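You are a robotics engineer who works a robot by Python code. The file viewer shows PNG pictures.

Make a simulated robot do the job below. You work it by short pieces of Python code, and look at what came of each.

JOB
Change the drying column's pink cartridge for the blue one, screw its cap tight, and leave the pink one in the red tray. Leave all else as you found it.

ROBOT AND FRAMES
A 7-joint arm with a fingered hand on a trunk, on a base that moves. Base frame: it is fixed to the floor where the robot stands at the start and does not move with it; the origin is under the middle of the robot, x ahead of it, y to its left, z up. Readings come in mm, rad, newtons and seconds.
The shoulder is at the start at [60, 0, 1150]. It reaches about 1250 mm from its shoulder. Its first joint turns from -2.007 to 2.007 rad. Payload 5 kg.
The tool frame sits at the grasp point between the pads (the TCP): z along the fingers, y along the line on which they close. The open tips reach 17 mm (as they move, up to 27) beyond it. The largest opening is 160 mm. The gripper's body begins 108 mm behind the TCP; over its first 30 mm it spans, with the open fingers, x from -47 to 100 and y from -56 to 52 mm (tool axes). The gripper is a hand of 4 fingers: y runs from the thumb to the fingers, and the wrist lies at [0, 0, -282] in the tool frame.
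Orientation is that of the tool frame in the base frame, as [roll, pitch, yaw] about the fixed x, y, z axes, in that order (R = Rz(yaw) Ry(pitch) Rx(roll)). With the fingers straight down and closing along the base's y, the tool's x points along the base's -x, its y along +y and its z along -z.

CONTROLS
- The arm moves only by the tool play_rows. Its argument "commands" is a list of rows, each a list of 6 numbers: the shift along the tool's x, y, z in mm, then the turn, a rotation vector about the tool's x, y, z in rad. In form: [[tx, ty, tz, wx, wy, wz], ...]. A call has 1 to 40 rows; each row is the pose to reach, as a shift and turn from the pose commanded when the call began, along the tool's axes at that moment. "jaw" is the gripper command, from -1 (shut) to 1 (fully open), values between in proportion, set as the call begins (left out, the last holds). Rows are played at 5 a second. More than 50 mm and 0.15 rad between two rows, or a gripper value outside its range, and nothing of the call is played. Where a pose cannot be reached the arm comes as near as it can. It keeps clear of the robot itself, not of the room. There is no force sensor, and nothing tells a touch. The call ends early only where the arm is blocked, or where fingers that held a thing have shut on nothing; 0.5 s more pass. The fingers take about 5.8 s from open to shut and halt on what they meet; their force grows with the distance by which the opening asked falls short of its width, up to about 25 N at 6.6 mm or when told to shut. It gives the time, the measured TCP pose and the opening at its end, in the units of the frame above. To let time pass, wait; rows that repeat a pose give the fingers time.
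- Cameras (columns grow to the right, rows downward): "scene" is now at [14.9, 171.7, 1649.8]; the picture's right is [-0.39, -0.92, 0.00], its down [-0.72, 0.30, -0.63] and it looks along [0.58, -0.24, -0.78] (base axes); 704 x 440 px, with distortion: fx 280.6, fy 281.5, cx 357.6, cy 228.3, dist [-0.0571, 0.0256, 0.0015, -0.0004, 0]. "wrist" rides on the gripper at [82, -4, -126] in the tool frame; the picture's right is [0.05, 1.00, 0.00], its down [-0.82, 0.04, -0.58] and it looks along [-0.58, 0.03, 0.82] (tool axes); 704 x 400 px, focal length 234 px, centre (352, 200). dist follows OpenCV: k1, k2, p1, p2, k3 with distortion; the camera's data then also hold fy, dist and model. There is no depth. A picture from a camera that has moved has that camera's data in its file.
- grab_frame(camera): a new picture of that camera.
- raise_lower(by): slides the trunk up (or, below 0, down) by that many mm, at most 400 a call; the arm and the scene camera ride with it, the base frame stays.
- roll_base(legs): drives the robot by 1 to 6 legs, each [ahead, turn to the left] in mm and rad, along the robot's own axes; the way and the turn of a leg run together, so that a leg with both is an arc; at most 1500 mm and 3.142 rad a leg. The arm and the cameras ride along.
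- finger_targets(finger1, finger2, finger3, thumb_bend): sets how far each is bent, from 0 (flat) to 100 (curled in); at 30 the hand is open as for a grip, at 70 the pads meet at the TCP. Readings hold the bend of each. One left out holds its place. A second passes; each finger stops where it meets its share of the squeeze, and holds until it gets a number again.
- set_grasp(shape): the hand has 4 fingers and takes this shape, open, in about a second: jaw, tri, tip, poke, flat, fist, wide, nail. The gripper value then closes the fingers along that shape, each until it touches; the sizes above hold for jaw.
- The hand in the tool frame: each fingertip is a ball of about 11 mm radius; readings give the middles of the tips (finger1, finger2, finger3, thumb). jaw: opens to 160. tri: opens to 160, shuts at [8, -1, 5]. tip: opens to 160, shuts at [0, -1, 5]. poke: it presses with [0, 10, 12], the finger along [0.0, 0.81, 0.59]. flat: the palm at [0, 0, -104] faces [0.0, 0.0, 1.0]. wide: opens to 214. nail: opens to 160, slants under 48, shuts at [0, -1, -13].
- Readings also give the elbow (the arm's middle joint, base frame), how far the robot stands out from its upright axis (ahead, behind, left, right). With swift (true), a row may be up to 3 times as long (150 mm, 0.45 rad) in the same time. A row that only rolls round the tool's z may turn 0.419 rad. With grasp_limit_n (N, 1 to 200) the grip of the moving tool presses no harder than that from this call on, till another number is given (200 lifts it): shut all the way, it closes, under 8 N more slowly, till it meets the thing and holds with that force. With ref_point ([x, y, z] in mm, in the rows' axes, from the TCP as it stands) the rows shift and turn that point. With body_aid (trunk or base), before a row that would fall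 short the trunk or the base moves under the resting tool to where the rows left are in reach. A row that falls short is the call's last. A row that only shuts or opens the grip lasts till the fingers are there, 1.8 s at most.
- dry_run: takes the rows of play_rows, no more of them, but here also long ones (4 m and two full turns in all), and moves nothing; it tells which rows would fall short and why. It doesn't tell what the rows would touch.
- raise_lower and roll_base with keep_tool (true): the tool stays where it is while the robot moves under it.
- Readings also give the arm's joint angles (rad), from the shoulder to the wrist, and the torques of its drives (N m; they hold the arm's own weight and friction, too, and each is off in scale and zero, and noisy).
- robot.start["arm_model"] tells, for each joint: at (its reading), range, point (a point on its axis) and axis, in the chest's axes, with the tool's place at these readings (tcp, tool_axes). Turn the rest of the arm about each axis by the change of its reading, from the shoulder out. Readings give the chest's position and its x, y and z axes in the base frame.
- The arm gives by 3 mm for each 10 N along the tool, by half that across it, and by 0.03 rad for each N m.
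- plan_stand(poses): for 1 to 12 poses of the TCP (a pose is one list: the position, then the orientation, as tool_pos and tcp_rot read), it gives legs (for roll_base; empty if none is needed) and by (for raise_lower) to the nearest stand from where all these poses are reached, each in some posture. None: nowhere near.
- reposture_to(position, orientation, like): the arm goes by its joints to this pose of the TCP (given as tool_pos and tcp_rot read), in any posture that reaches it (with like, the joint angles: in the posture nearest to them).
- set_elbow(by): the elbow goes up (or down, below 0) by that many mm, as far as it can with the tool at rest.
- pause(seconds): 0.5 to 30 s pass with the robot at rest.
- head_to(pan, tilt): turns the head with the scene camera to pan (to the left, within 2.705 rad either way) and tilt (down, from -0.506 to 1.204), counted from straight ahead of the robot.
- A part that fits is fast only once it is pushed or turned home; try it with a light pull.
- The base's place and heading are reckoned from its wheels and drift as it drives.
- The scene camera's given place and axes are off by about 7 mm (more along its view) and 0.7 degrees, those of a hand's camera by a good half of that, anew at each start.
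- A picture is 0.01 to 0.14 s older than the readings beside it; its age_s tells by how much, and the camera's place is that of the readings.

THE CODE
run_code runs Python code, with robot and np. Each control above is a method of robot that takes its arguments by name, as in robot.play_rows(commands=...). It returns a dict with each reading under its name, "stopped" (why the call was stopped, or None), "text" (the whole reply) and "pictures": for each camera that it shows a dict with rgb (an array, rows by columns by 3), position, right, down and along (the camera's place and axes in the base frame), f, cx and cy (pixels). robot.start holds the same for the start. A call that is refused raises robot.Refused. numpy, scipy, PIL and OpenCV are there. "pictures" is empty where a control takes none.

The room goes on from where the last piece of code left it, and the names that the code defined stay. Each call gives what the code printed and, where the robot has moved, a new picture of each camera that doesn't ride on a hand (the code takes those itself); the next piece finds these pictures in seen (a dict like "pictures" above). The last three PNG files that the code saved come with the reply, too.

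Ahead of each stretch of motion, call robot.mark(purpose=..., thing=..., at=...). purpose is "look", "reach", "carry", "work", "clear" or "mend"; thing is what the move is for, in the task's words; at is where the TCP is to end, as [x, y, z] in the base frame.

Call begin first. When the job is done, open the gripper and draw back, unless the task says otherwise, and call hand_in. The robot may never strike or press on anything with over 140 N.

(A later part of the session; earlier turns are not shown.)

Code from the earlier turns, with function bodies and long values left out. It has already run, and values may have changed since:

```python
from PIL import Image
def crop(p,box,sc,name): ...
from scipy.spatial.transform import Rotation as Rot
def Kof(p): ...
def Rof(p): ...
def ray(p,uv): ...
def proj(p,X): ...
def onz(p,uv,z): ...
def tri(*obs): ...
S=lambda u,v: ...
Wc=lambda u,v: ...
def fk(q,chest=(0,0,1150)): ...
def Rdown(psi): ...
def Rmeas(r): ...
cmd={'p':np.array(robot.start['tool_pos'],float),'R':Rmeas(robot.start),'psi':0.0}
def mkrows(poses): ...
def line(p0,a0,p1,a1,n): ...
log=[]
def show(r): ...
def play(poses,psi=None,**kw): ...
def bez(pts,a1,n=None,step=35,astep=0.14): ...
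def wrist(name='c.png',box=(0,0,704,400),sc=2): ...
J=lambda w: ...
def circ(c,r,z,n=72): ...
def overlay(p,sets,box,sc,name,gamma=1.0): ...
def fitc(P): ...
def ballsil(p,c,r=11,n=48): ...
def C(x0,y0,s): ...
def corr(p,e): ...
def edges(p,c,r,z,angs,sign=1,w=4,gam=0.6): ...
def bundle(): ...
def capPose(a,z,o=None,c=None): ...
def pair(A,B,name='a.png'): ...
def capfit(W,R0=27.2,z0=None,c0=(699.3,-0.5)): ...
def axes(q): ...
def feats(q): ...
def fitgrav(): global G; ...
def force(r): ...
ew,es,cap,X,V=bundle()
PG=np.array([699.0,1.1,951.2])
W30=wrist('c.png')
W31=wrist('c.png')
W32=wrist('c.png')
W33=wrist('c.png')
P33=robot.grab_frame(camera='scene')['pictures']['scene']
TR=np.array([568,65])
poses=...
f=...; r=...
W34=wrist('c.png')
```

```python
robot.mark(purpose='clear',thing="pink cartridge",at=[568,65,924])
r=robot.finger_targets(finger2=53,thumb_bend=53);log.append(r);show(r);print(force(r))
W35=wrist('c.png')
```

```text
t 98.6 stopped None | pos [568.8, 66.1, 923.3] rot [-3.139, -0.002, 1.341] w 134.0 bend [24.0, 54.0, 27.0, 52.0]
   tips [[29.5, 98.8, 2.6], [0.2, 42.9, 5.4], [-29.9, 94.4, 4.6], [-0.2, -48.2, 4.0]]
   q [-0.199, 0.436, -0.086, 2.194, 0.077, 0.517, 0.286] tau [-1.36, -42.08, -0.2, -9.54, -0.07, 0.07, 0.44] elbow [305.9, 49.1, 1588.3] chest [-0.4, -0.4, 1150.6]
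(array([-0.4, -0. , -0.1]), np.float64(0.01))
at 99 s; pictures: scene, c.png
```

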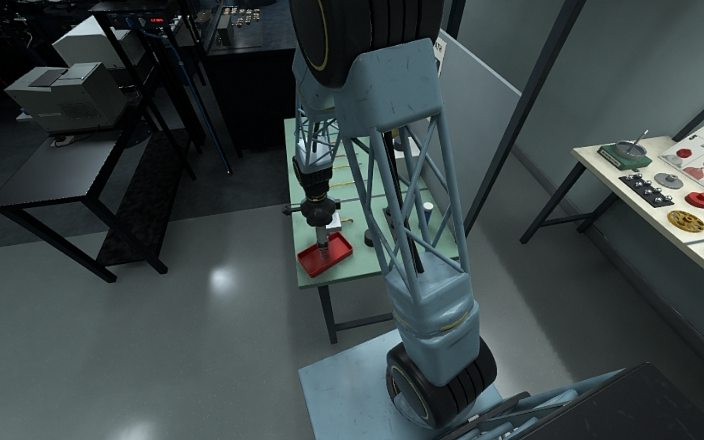

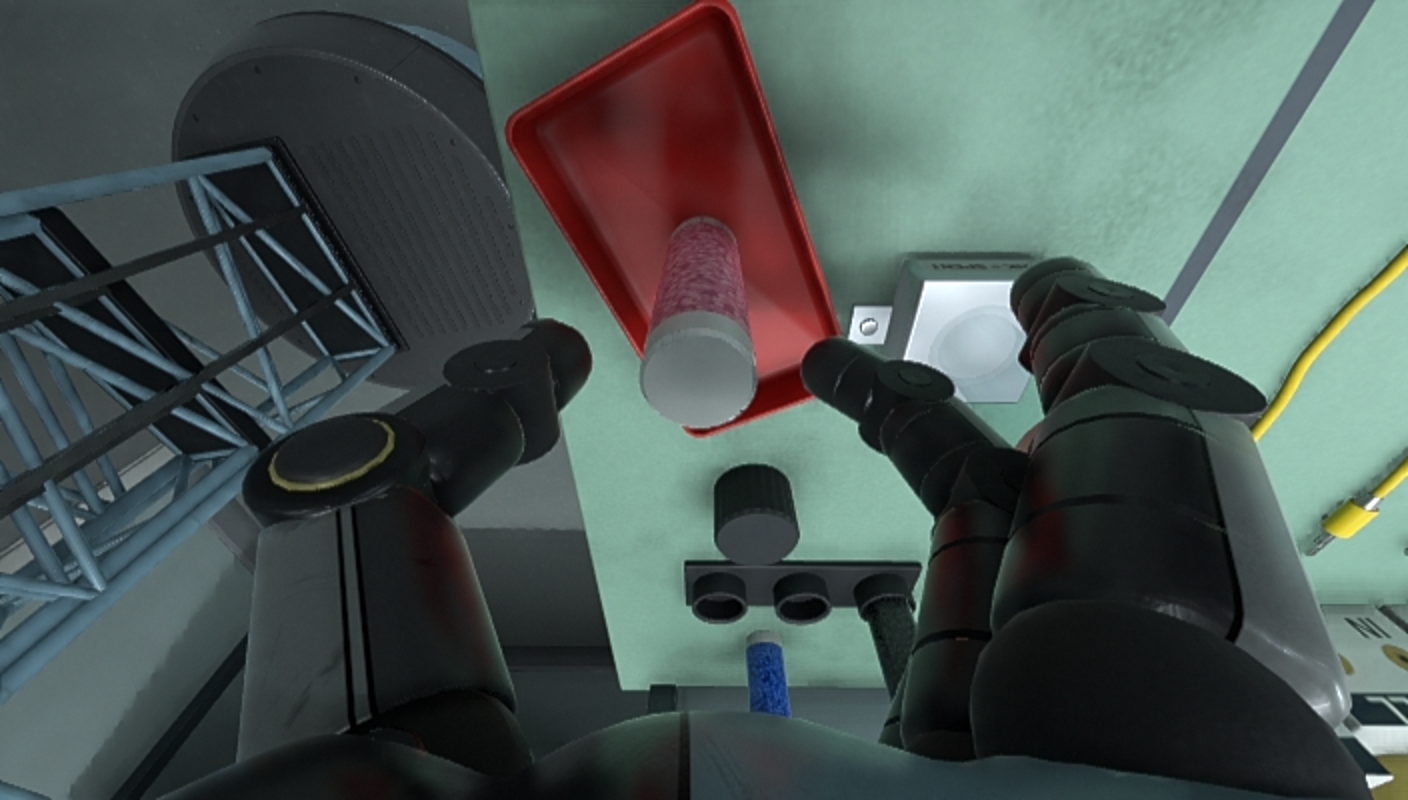

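```python
def simik(q,poses,Wt=np.ones(7)):
    q=np.array(q,float);out=[]
    for p,R in poses:
        for it in range(12):
            p0,R0,pts=fk(q);A=axes(q)
            Jm=np.array([np.r_[np.cross(A[i],(p0-pts[i])/1000),A[i]] for i in range(7)]).T
            e=np.r_[(p-p0)/1000,Rot.from_matrix(R@R0.T).as_rotvec()]
            q=q+0.4*Wt*(np.linalg.pinv(Jm*Wt)@e)
        out.append((q.copy(),fk(q)[2][3]))
    return out
print('check',simik([-0.452,0.653,-0.602,1.854,0.508,0.798,1.911],[capPose(a,950) for a in np.linspace(-3.9,1.78,40)])[-1])
BL=np.array([555.3,-327.8])
poses=[(np.array([568,65,z]),Rdown(-1.8)) for z in (935,955)]
sv=cmd['p'].copy();cmd['p']=poses[-1][0]
poses+=bez([[566,60,1020],[555,-130,1015],[*BL,1020],[*BL,958]],-1.8,step=38);cmd['p']=sv
for (p,R),(q,e) in zip(poses,simik(log[-1]['joint angles'],poses)):print(p,e)
print(robot.dry_run(commands=mkrows(poses))['text'])
```

```text
check (array([ 0.579,  0.709,  0.781,  1.857, -0.654,  0.853, -2.819]), array([ 368.081, -165.166, 1509.005]))
[568  65 935] [ 295.322   45.05  1590.15 ]
[568  65 955] [ 279.942   42.688 1598.266]
[566.177  44.611 982.718] [ 257.872   31.576 1609.335]
[564.252  11.35  995.779] [ 247.122   18.999 1614.502]
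[ 562.575  -23.768 1002.915] [ 241.889    7.425 1616.902]
[ 561.106  -59.38  1007.098] [ 240.16    -3.617 1617.614]
[ 559.817  -95.175 1009.378] [ 241.182  -14.619 1617.002]
[ 558.688 -131.039 1010.184] [ 244.532  -26.008 1615.188]
[ 557.711 -166.913 1009.649] [ 249.898  -38.16  1612.178]
[ 556.883 -202.74  1007.682] [ 257.025  -51.404 1607.888]
[ 556.207 -238.423 1003.913] [ 265.744  -66.044 1602.135]
[ 555.695 -273.699  997.391] [ 276.107  -82.402 1594.546]
[ 555.376 -307.39   985.299] [ 288.891 -100.879 1584.212]
[ 555.3 -327.8  958. ] [ 306.71  -118.897 1569.641]
every row is in reach
fingertips at the last pose, as now bent (base frame): [[658.0, -322.0, 955.0], [597.0, -338.0, 952.0], [640.0, -379.0, 954.0], [509.0, -317.0, 954.0]]
at 99 s; pictures: scene
```

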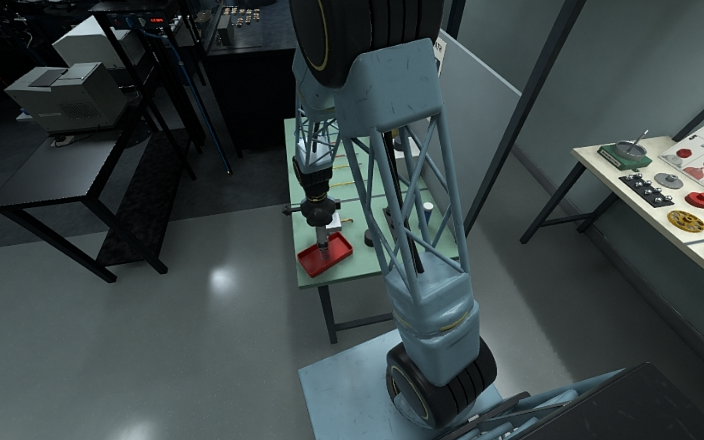

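```python
robot.mark(purpose='reach',thing="blue cartridge",at=[555,-328,921])
r=play(poses);print(force(r))
W36=wrist('c.png');p=corr(W36,ew)
overlay(p,[circ(BL,17,923),circ(BL,17,800)],(250,70,470,230),6,'a.png',0.8)
```

```text
t 101.8 stopped None | pos [557.0, -329.6, 958.4] rot [-3.137, -0.003, 1.34] w 132.9 bend [24.0, 53.0, 27.0, 53.0]
   tips [[29.5, 98.8, 2.6], [-0.1, 44.3, 6.2], [-29.9, 94.4, 4.6], [-0.3, -46.9, 4.4]]
   q [0.407, 0.501, -0.223, 1.965, 0.169, 0.7, -0.503] tau [-1.53, -46.25, -2.79, -11.4, -0.08, 0.07, 0.47] elbow [312.6, -118.4, 1567.6] chest [-0.8, 0.0, 1150.5]
(array([-0.3,  0.5,  1.5]), np.float64(0.04))
at 102 s; pictures: scene, c.png, a.png
```

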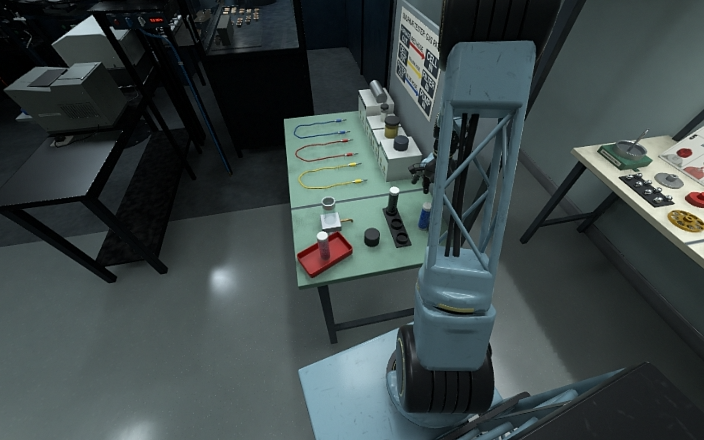

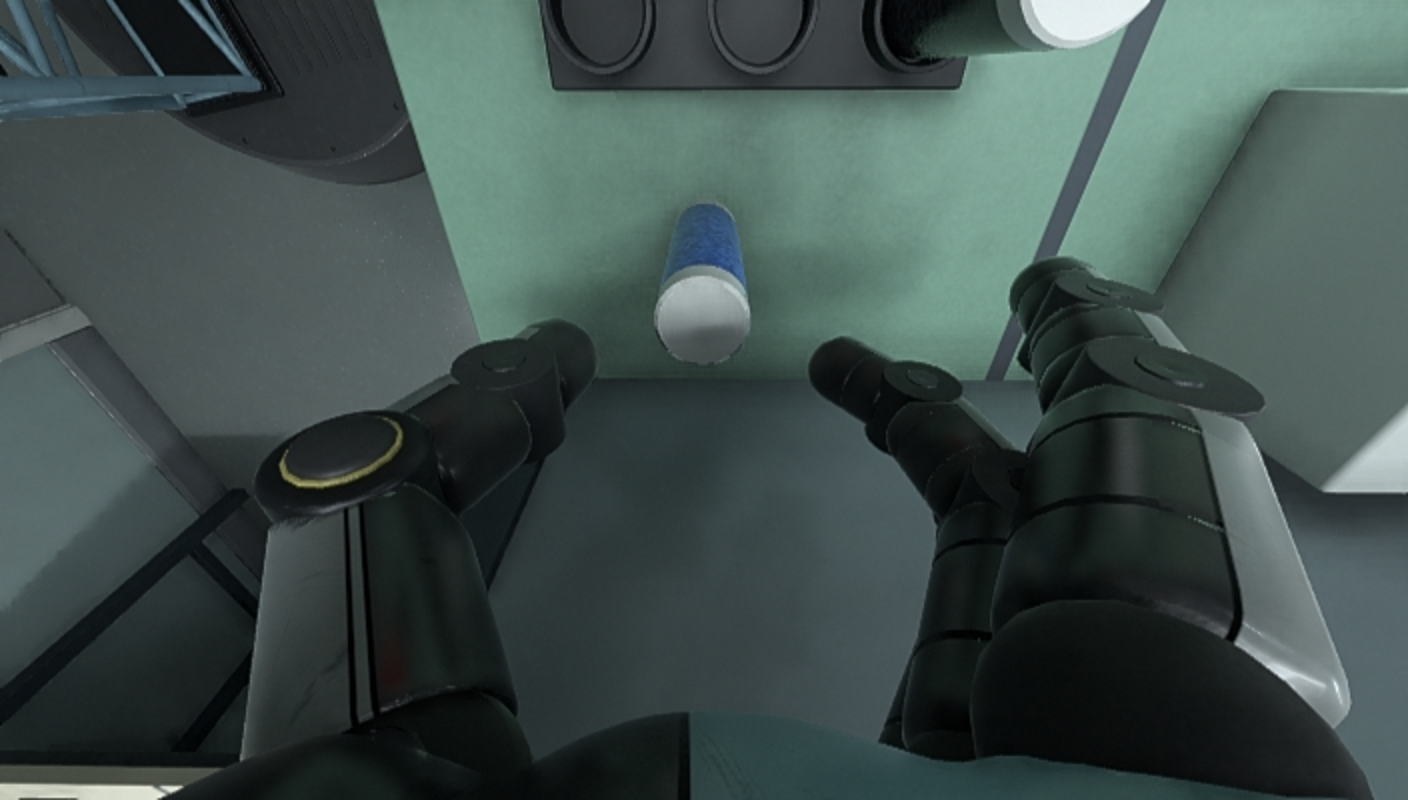

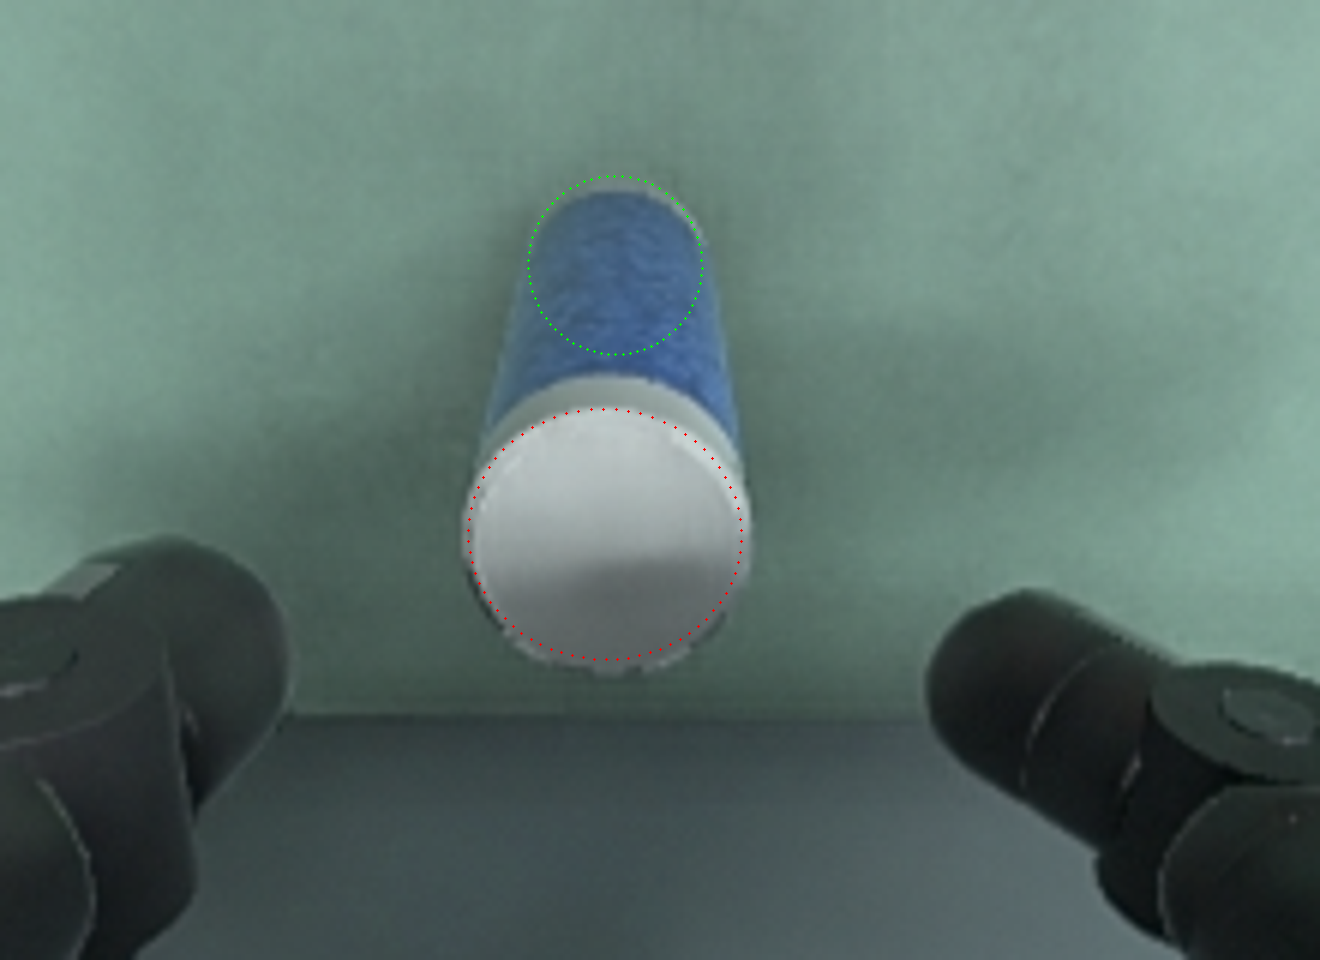

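```python
BG=np.array([554.1,-325.2,922.5])
r=play([(BG+[0,0,d],Rdown(-1.8)) for d in (26,17,9,3,0)],jaw=J(46));print(force(r))
W37=wrist('c.png')
def side(Ws,box=(290,90,420,230),sc=6,name='a.png'):
    im=np.hstack([W['rgb'][box[1]:box[3],box[0]:box[2]] for W in Ws]);Image.fromarray(im).resize((im.shape[1]*sc,im.shape[0]*sc),Image.BICUBIC).save(name)
side([W34,W37])
```

```text
t 103.0 stopped None | pos [554.8, -325.3, 923.7] rot [-3.138, -0.002, 1.34] w 44.7 bend [1.0, 59.0, 1.0, 58.0]
   tips [[29.6, 125.4, -14.7], [0.2, 31.7, 5.9], [-30.6, 124.9, -15.0], [0.5, -35.3, 3.9]]
   q [0.414, 0.546, -0.208, 1.993, 0.183, 0.623, -0.51] tau [-0.42, -49.02, -1.71, -10.67, 0.08, -0.07, 0.42] elbow [325.2, -129.4, 1554.4] chest [-0.4, -0.6, 1150.4]
(array([-0.9,  0.3,  0.1]), np.float64(-0.01))
at 103 s; pictures: scene, c.png, a.png
```

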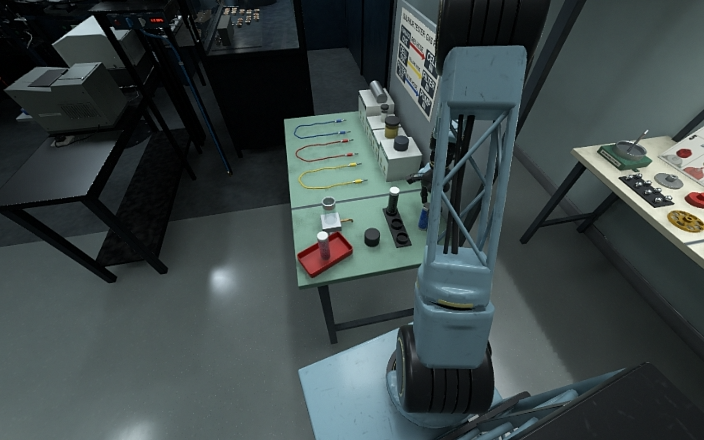

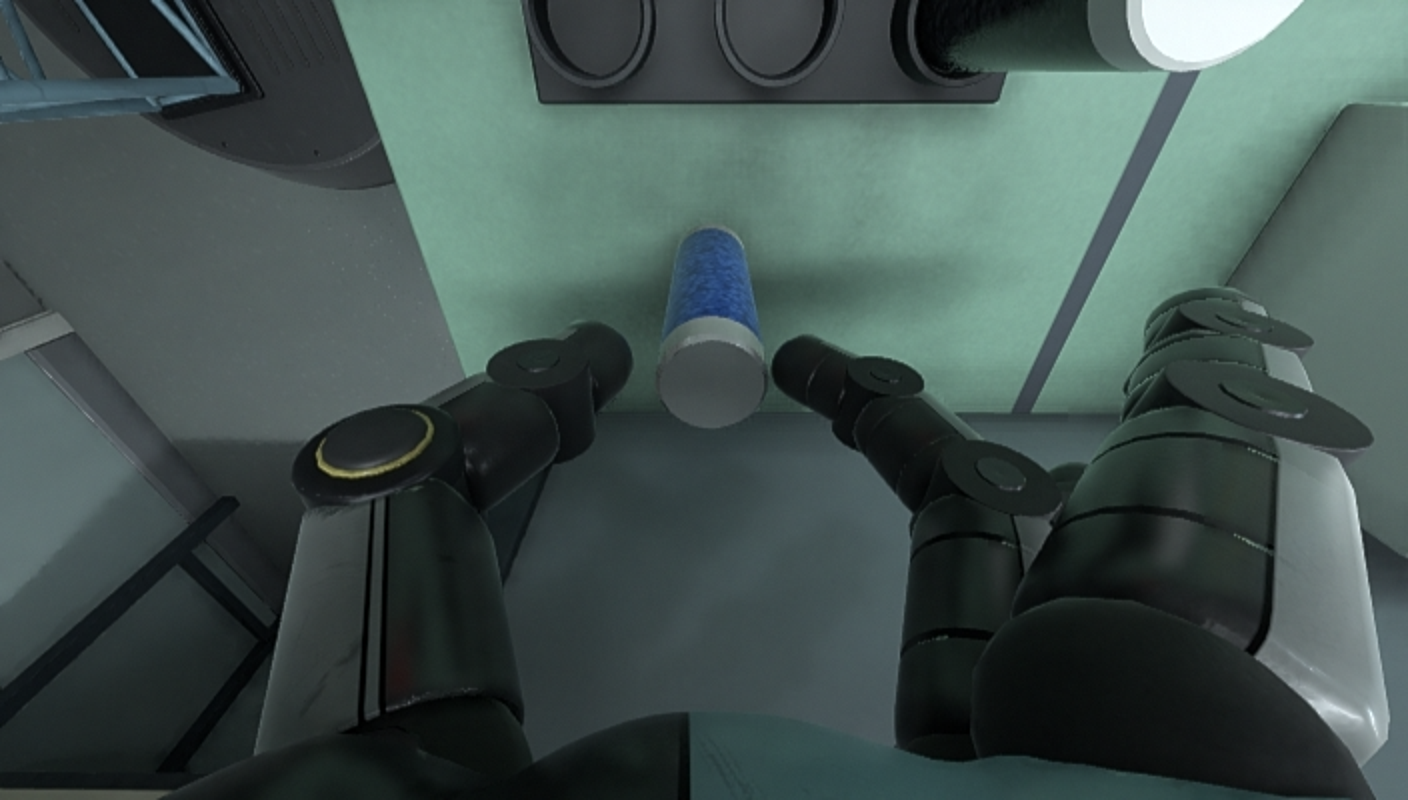

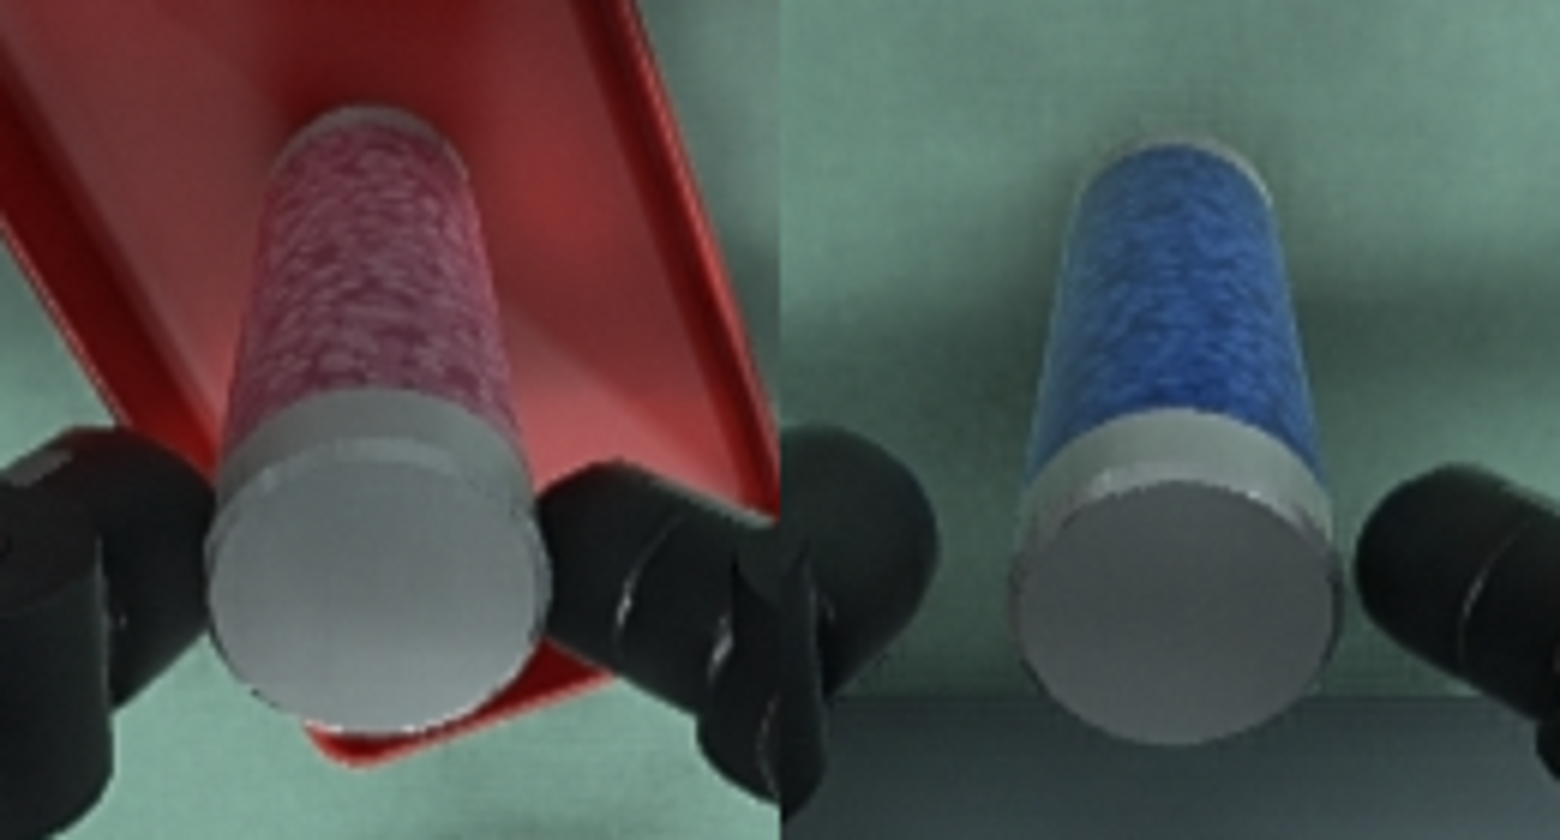

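```python
Ws=[globals()['W%d'%n] for n in range(38)]
mp=np.mean([W['tR'].T@(W['position']-W['tp']) for W in Ws],0);mR=np.mean([W['tR'].T@Rof(W) for W in Ws],0)
def toolcam(W):
    q=dict(W);q['position']=mp;q['right'],q['down'],q['along']=mR.T;return corr(q,ew)
print(mp,toolcam(W37)['position'])
cA=C(290,90,6);cB=C(290-130,90,6)
T=toolcam(W37)
pk=[cA(*a) for a in [(204,575),(553,580),(378,438)]];bl=[cB(*a) for a in [(1009,595),(1345,595),(1177,461)]]
for z in (-6,-4,-2,0,2,4):print(z,fitc([onz(T,u,z) for u in pk]),fitc([onz(T,u,z) for u in bl]))
def ov(W,c,zt,name,L=122):
    overlay(toolcam(W),[circ(c,16.3,zt),circ(c,17.8,zt+1.5),circ(c,17.8,zt+L-1.5)],(290,90,420,230),7,name,0.8)
ov(W30,(0.5,0.6),-1,'a.png');ov(W37,(-3,2),0,'b.png')
```

```text
[  81.703   -4.405 -125.41 ] [  78.402   -3.349 -123.579]
-6 (array([2.992, 0.212]), np.float64(17.32), np.float64(0.0)) (array([1.258, 2.159]), np.float64(16.79), np.float64(0.0))
-4 (array([1.709, 0.273]), np.float64(17.61), np.float64(0.0)) (array([-0.054,  2.252]), np.float64(17.08), np.float64(0.0))
-2 (array([0.426, 0.334]), np.float64(17.9), np.float64(0.0)) (array([-1.367,  2.346]), np.float64(17.36), np.float64(0.0))
0 (array([-0.856,  0.394]), np.float64(18.2), np.float64(0.0)) (array([-2.679,  2.44 ]), np.float64(17.65), np.float64(0.0))
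2 (array([-2.139,  0.455]), np.float64(18.49), np.float64(0.0)) (array([-3.991,  2.534]), np.float64(17.93), np.float64(0.0))
4 (array([-3.422,  0.515]), np.float64(18.79), np.float64(0.0)) (array([-5.303,  2.627]), np.float64(18.22), np.float64(0.0))
at 103 s; pictures: a.png, b.png
```

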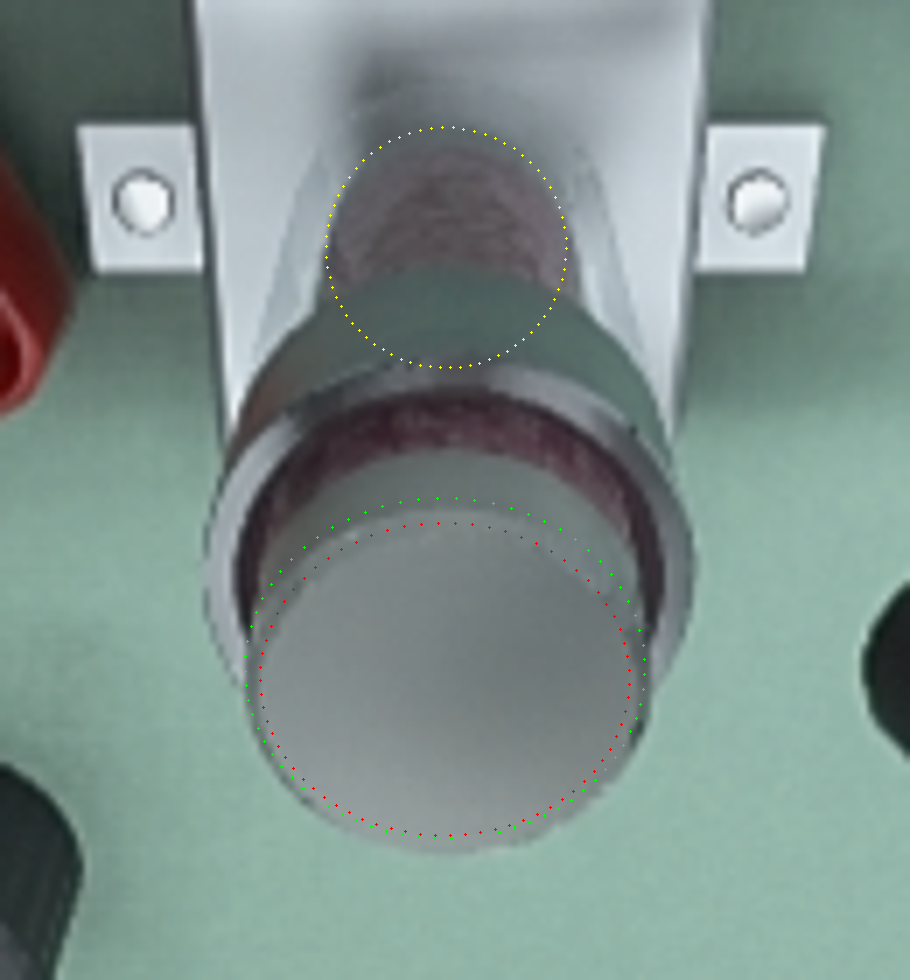

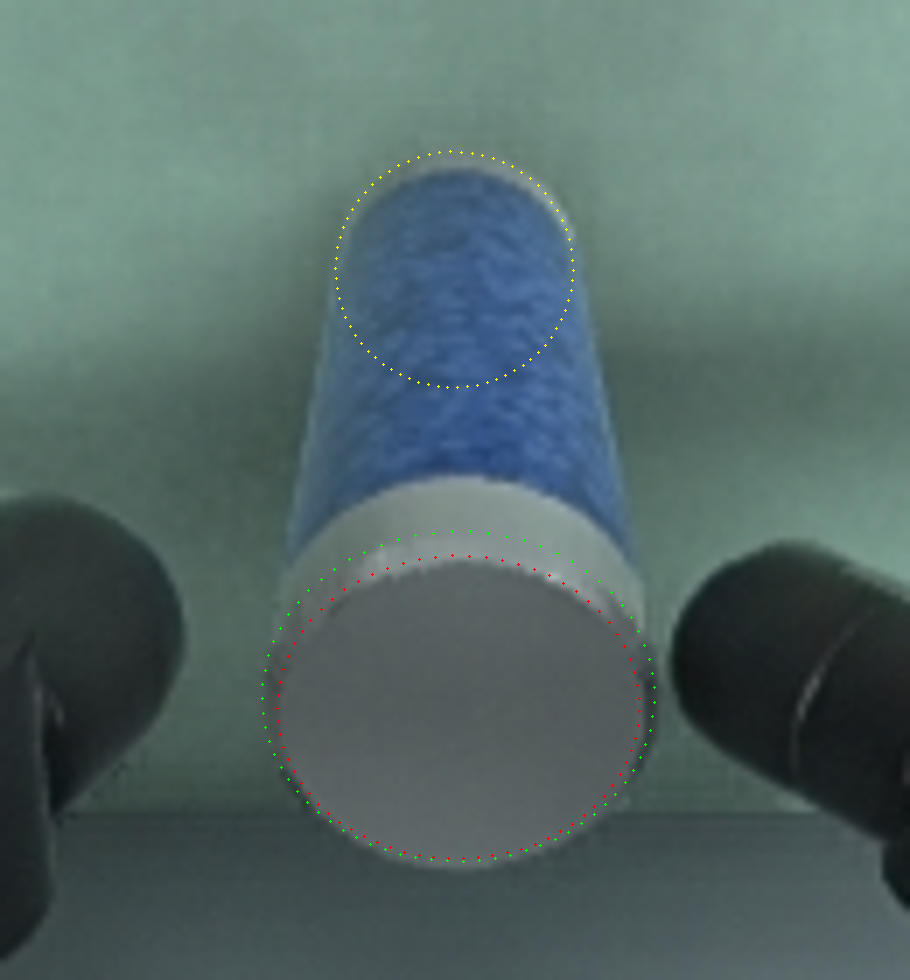

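```python
BG=BG+[1.6,-4.0,-3.3]
r=play([(BG,Rdown(-1.8))]);W38=wrist('c.png');ov(W38,(0,0),-3.5,'b.png')
r=play([(BG,Rdown(-1.8))],jaw=-1);print(force(r))
W39=wrist('c.png');side([W34,W39])
```

```text
t 103.5 stopped None | pos [557.2, -329.9, 919.3] rot [-3.137, -0.002, 1.34] w 45.8 bend [1.0, 59.0, 1.0, 58.0]
   tips [[29.6, 125.4, -14.7], [0.5, 32.5, 6.6], [-30.6, 124.9, -15.0], [0.5, -35.3, 3.9]]
   q [0.419, 0.557, -0.206, 1.983, 0.185, 0.625, -0.515] tau [-0.98, -50.29, -1.94, -10.69, 0.14, 0.14, 0.39] elbow [328.0, -130.3, 1553.3] chest [-0.1, -0.9, 1150.4]
t 105.0 stopped None | pos [557.1, -329.7, 919.2] rot [-3.138, -0.002, 1.34] w 32.1 bend [16.0, 63.0, 14.0, 62.0]
   tips [[30.1, 105.9, -0.1], [-0.1, 25.3, 6.6], [-29.6, 110.9, -3.5], [0.3, -28.4, 3.1]]
   q [0.419, 0.557, -0.206, 1.983, 0.185, 0.623, -0.515] tau [-1.11, -50.13, -2.14, -10.78, 0.03, 0.11, 0.44] elbow [328.0, -130.3, 1553.3] chest [-0.4, -0.6, 1150.4]
(array([-0.4, -0. , -1.4]), np.float64(0.01))
at 105 s; pictures: scene, b.png, c.png, a.png
```

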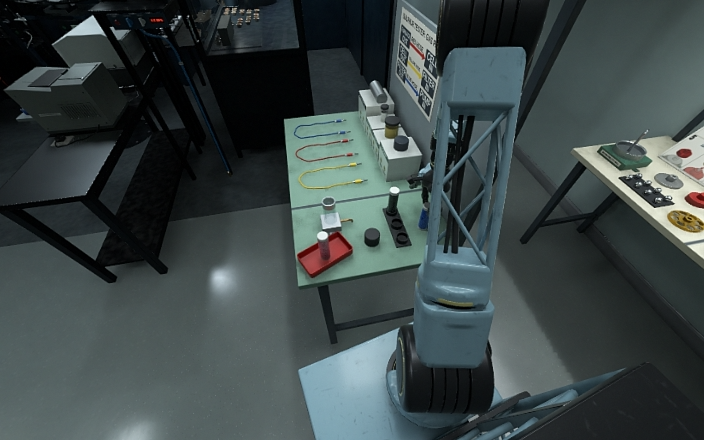

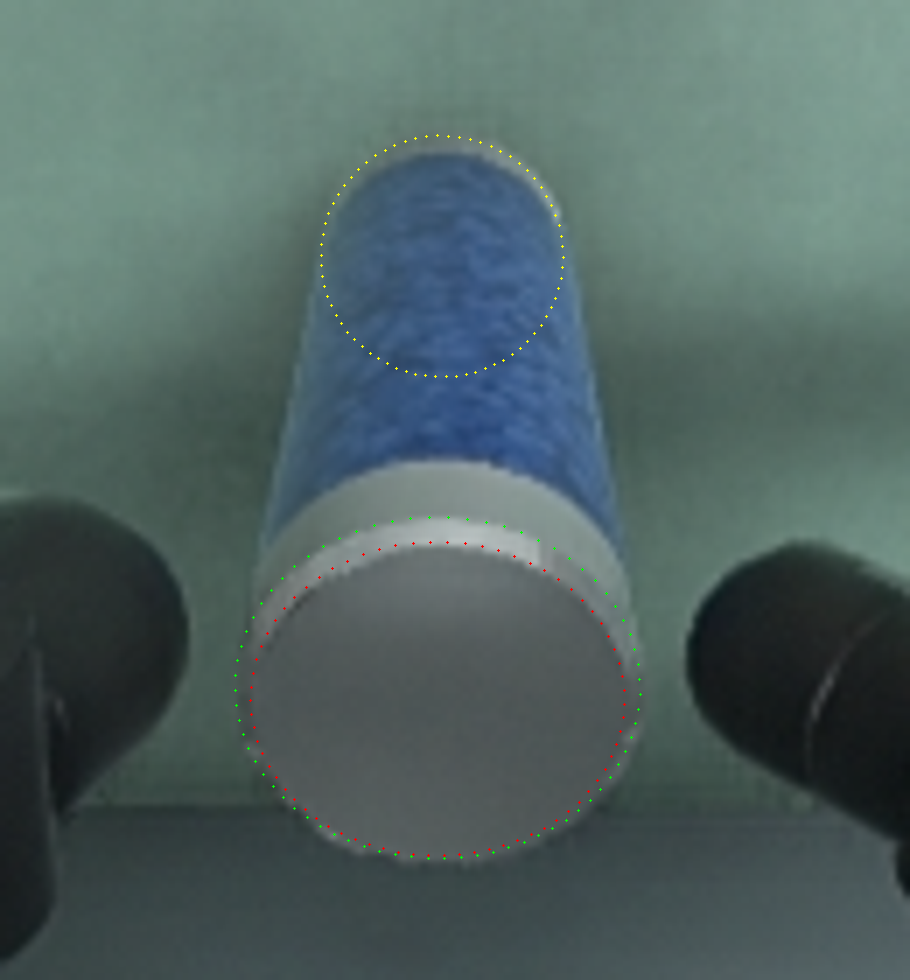

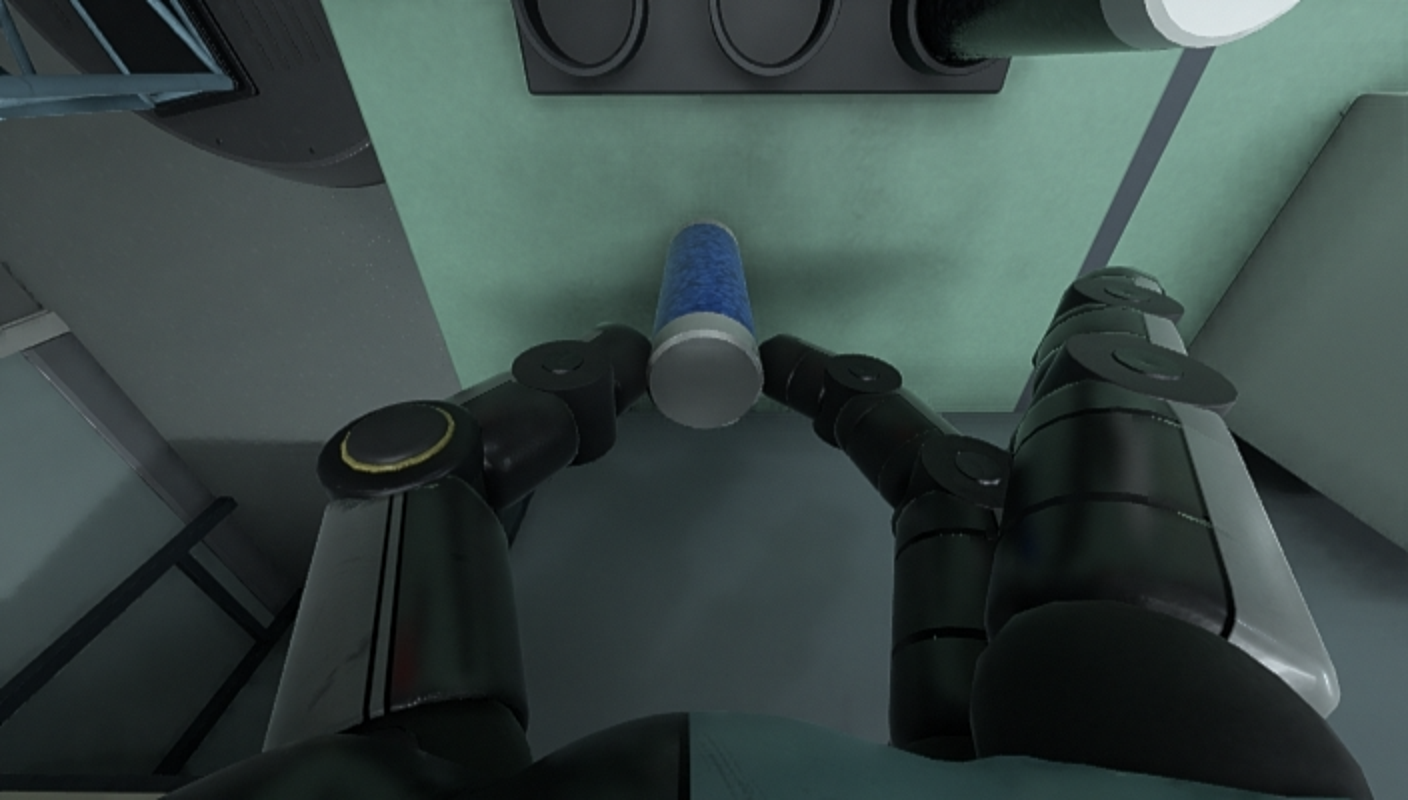

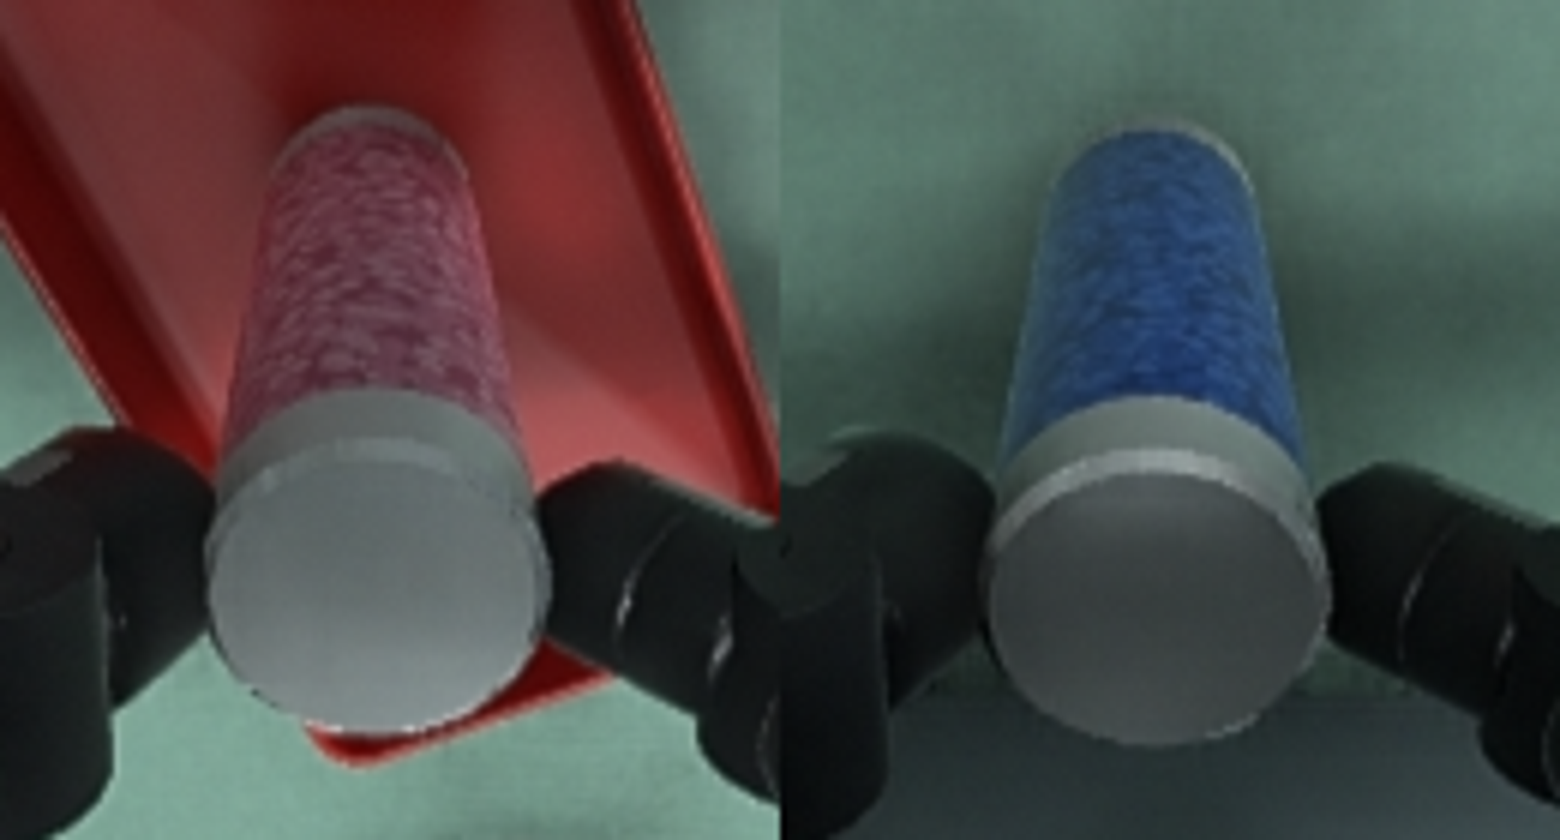

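```python
robot.mark(purpose='carry',thing="blue cartridge",at=[700,0,951])
poses=[(BG+[0,0,d],Rdown(-1.8)) for d in (5,18,42)]
sv=cmd['p'].copy();cmd['p']=poses[-1][0]
IN=np.array([699.9,0.6])
poses+=bez([[556,-329,1100],[620,-180,1100],[*IN,1105],[*IN,1078]],-1.8,step=34)+[(np.array([*IN,z]),Rdown(-1.8)) for z in (1068,1063)];cmd['p']=sv
print(np.array([p for p,R in poses]))
r=play(poses);print(force(r))
W40=wrist('c.png');side([W33,W40],(305,70,405,150),8)
P40=robot.grab_frame(camera='scene')['pictures']['scene'];side([P33,P40],(310,175,350,235),16,'b.png')
```

```text
[[ 555.7   -329.2    924.2  ]
 [ 555.7   -329.2    937.2  ]
 [ 555.7   -329.2    961.2  ]
 [ 557.359 -325.461  994.108]
 [ 562.842 -312.852 1024.21 ]
 [ 571.976 -291.805 1048.092]
 [ 583.332 -265.658 1065.088]
 [ 595.735 -237.14  1076.787]
 [ 608.619 -207.562 1084.801]
 [ 621.738 -177.492 1090.201]
 [ 634.981 -147.186 1093.641]
 [ 648.294 -116.771 1095.488]
 [ 661.645  -86.319 1095.89 ]
 [ 675.008  -55.893 1094.724]
 [ 688.323  -25.638 1091.211]
 [ 699.9      0.6   1078.   ]
 [ 699.9      0.6   1068.   ]
 [ 699.9      0.6   1063.   ]]
t 109.1 stopped None | pos [699.2, 1.1, 1062.6] rot [-3.138, -0.002, 1.34] w 32.0 bend [15.0, 63.0, 24.0, 62.0]
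   tips [[30.7, 107.3, -1.8], [-0.1, 25.3, 6.6], [-30.2, 97.7, 4.3], [0.3, -28.4, 3.1]]
   q [-0.091, 0.431, -0.115, 1.787, 0.061, 0.93, 0.18] tau [-1.28, -49.05, -0.26, -13.71, 0.05, 0.0, 0.4] elbow [307.8, 15.7, 1585.6] chest [-0.4, -0.5, 1150.4]
(array([-0.6, -0.4, -0.6]), np.float64(-0.03))
at 109 s; pictures: scene, c.png, a.png, b.png
```

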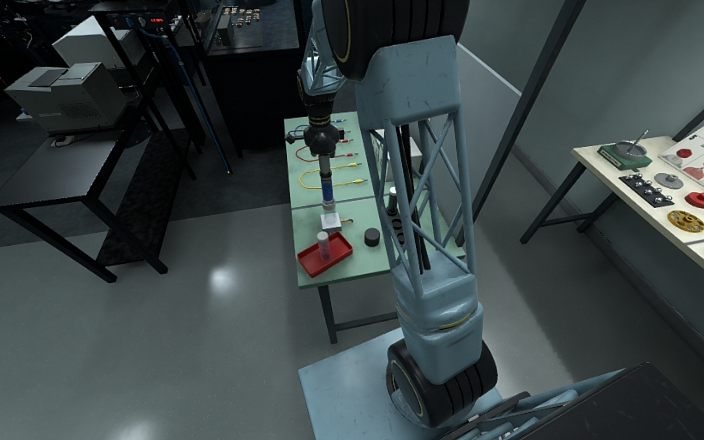

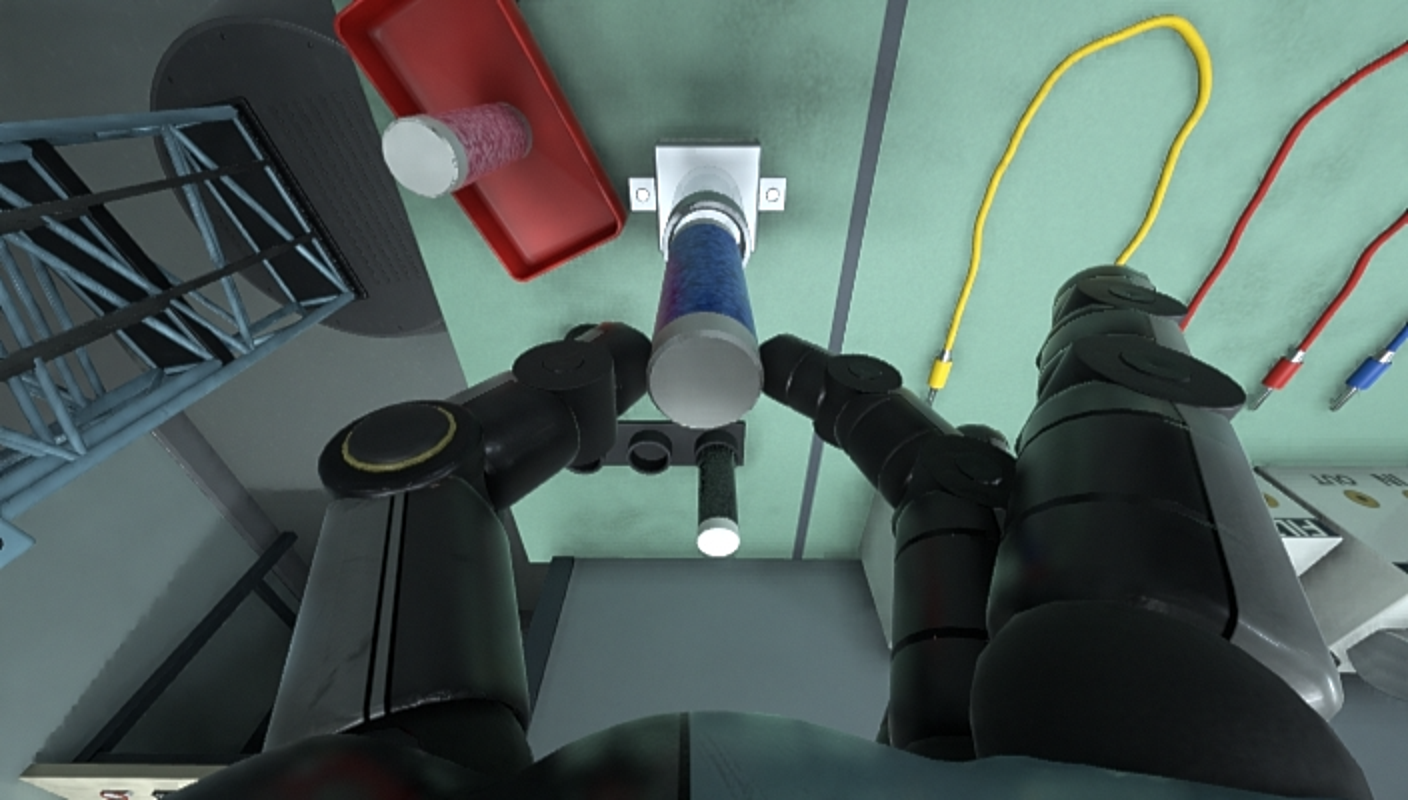

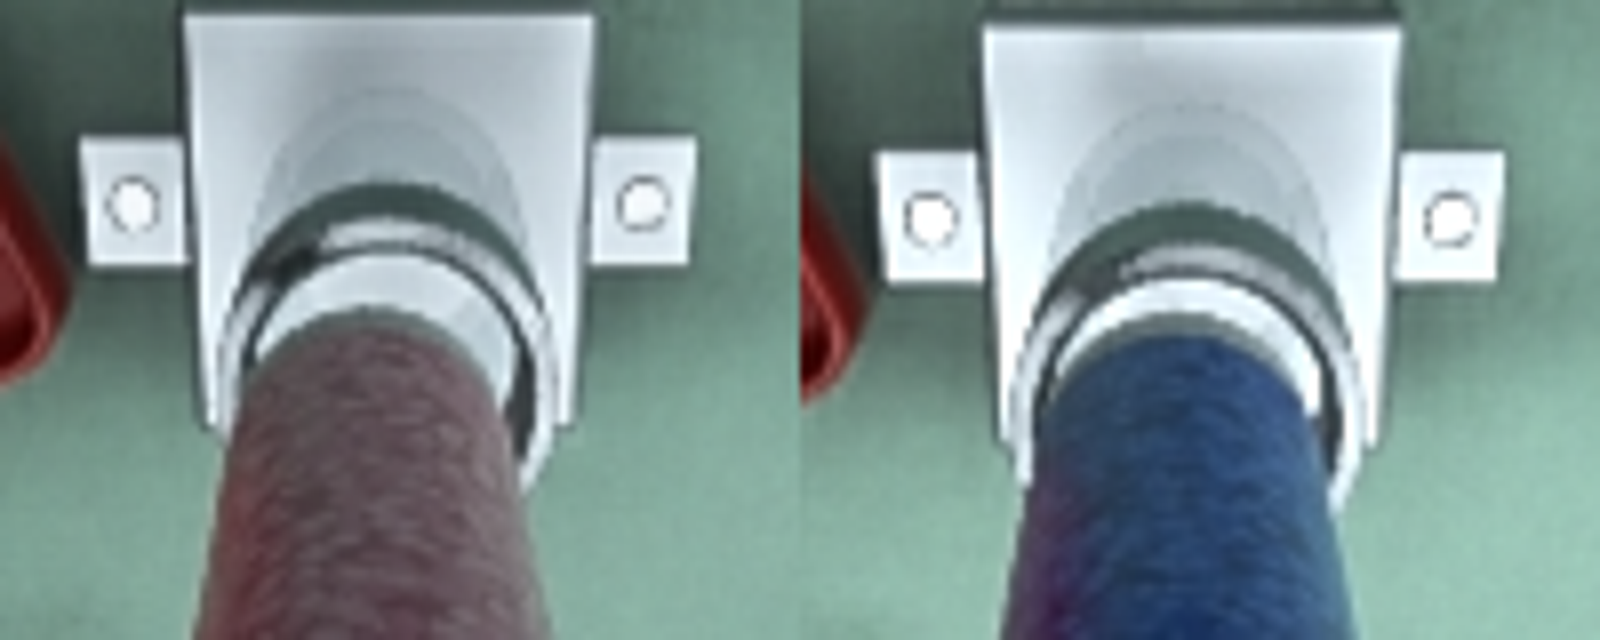

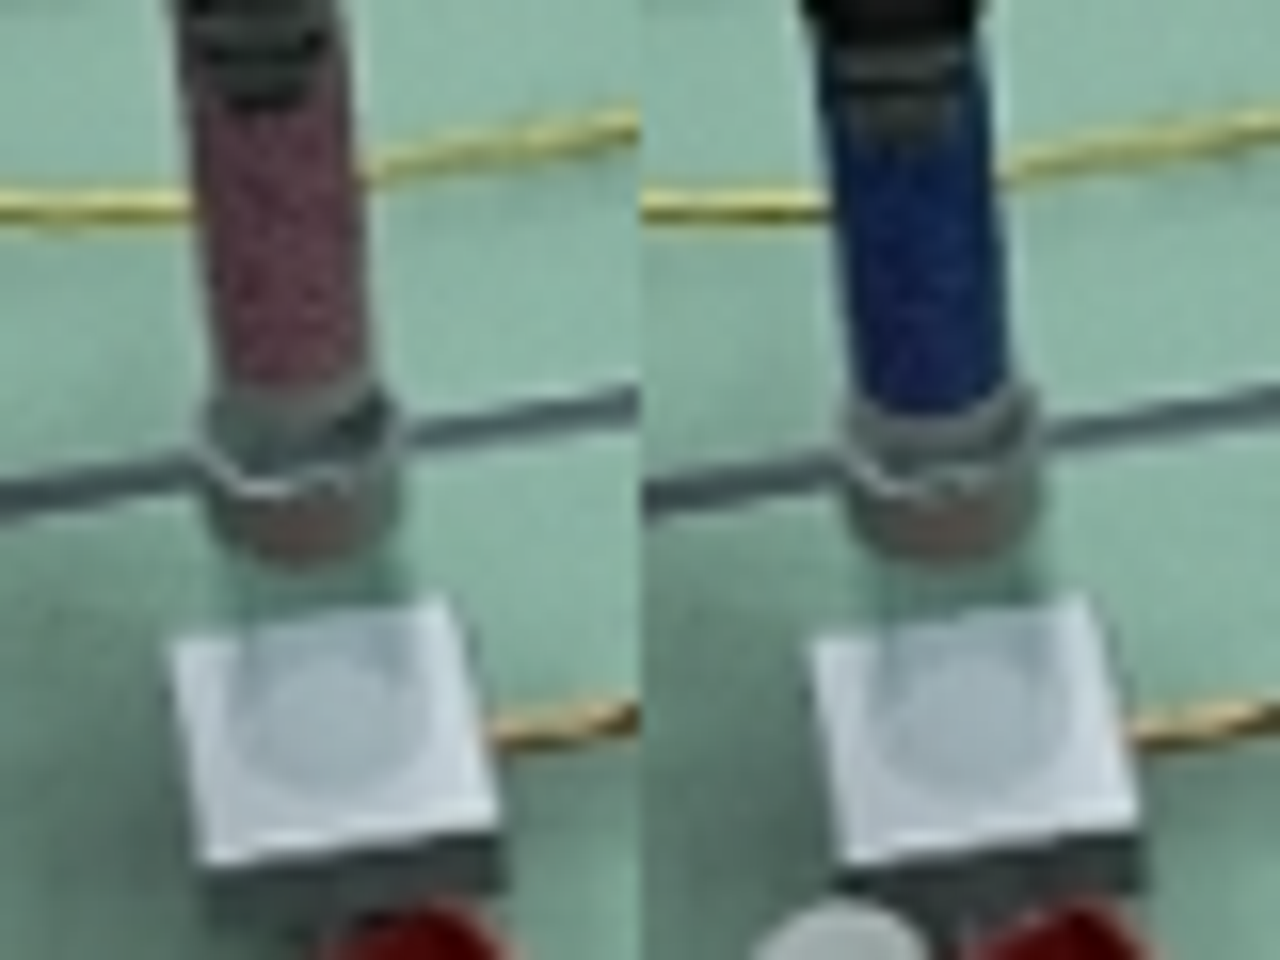

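```python
E=IN+[1.3,-0.3]
r=play([(np.array([*E,z]),Rdown(-1.8)) for z in (1059,1054,1049,1044)]);f=force(r);print(f)
W41=wrist('c.png')
if f[0][2]<2:
    zs=(1030,1012,994,978,965,957,952,949.5)
    r=play([(np.array([*(E+(np.array([699.9,0.5])-E)*min(1,(1044-z)/90)),z]),Rdown(-1.8)) for z in zs]);print(force(r))
    W42=wrist('c.png');side([W31,W42])
```

```text
t 110.4 stopped None | pos [702.6, -1.0, 1044.4] rot [-3.138, -0.002, 1.34] w 32.0 bend [15.0, 63.0, 24.0, 62.0]
   tips [[30.7, 107.3, -1.8], [-0.1, 25.3, 6.6], [-30.2, 97.7, 4.3], [0.3, -28.4, 3.1]]
   q [-0.087, 0.454, -0.112, 1.796, 0.065, 0.897, 0.176] tau [-1.06, -50.04, -0.7, -13.18, -0.01, -0.01, 0.46] elbow [316.5, 16.4, 1579.3] chest [-0.4, -0.4, 1150.4]
(array([-0.6, -0.1, -0.5]), np.float64(0.03))
t 112.4 stopped None | pos [699.6, -0.7, 953.2] rot [3.137, -0.003, 1.34] w 32.2 bend [15.0, 64.0, 24.0, 62.0]
   tips [[30.7, 107.3, -1.8], [0.2, 24.1, 4.7], [-30.2, 97.7, 4.3], [0.3, -28.4, 3.1]]
   q [-0.077, 0.562, -0.099, 1.855, 0.082, 0.724, 0.162] tau [-0.15, -45.27, -1.51, -8.94, -0.18, 0.05, 0.48] elbow [361.3, 18.1, 1548.2] chest [-0.8, -0.3, 1150.6]
(array([-0.6,  1. ,  9.7]), np.float64(0.05))
at 112 s; pictures: scene, c.png, a.png
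```

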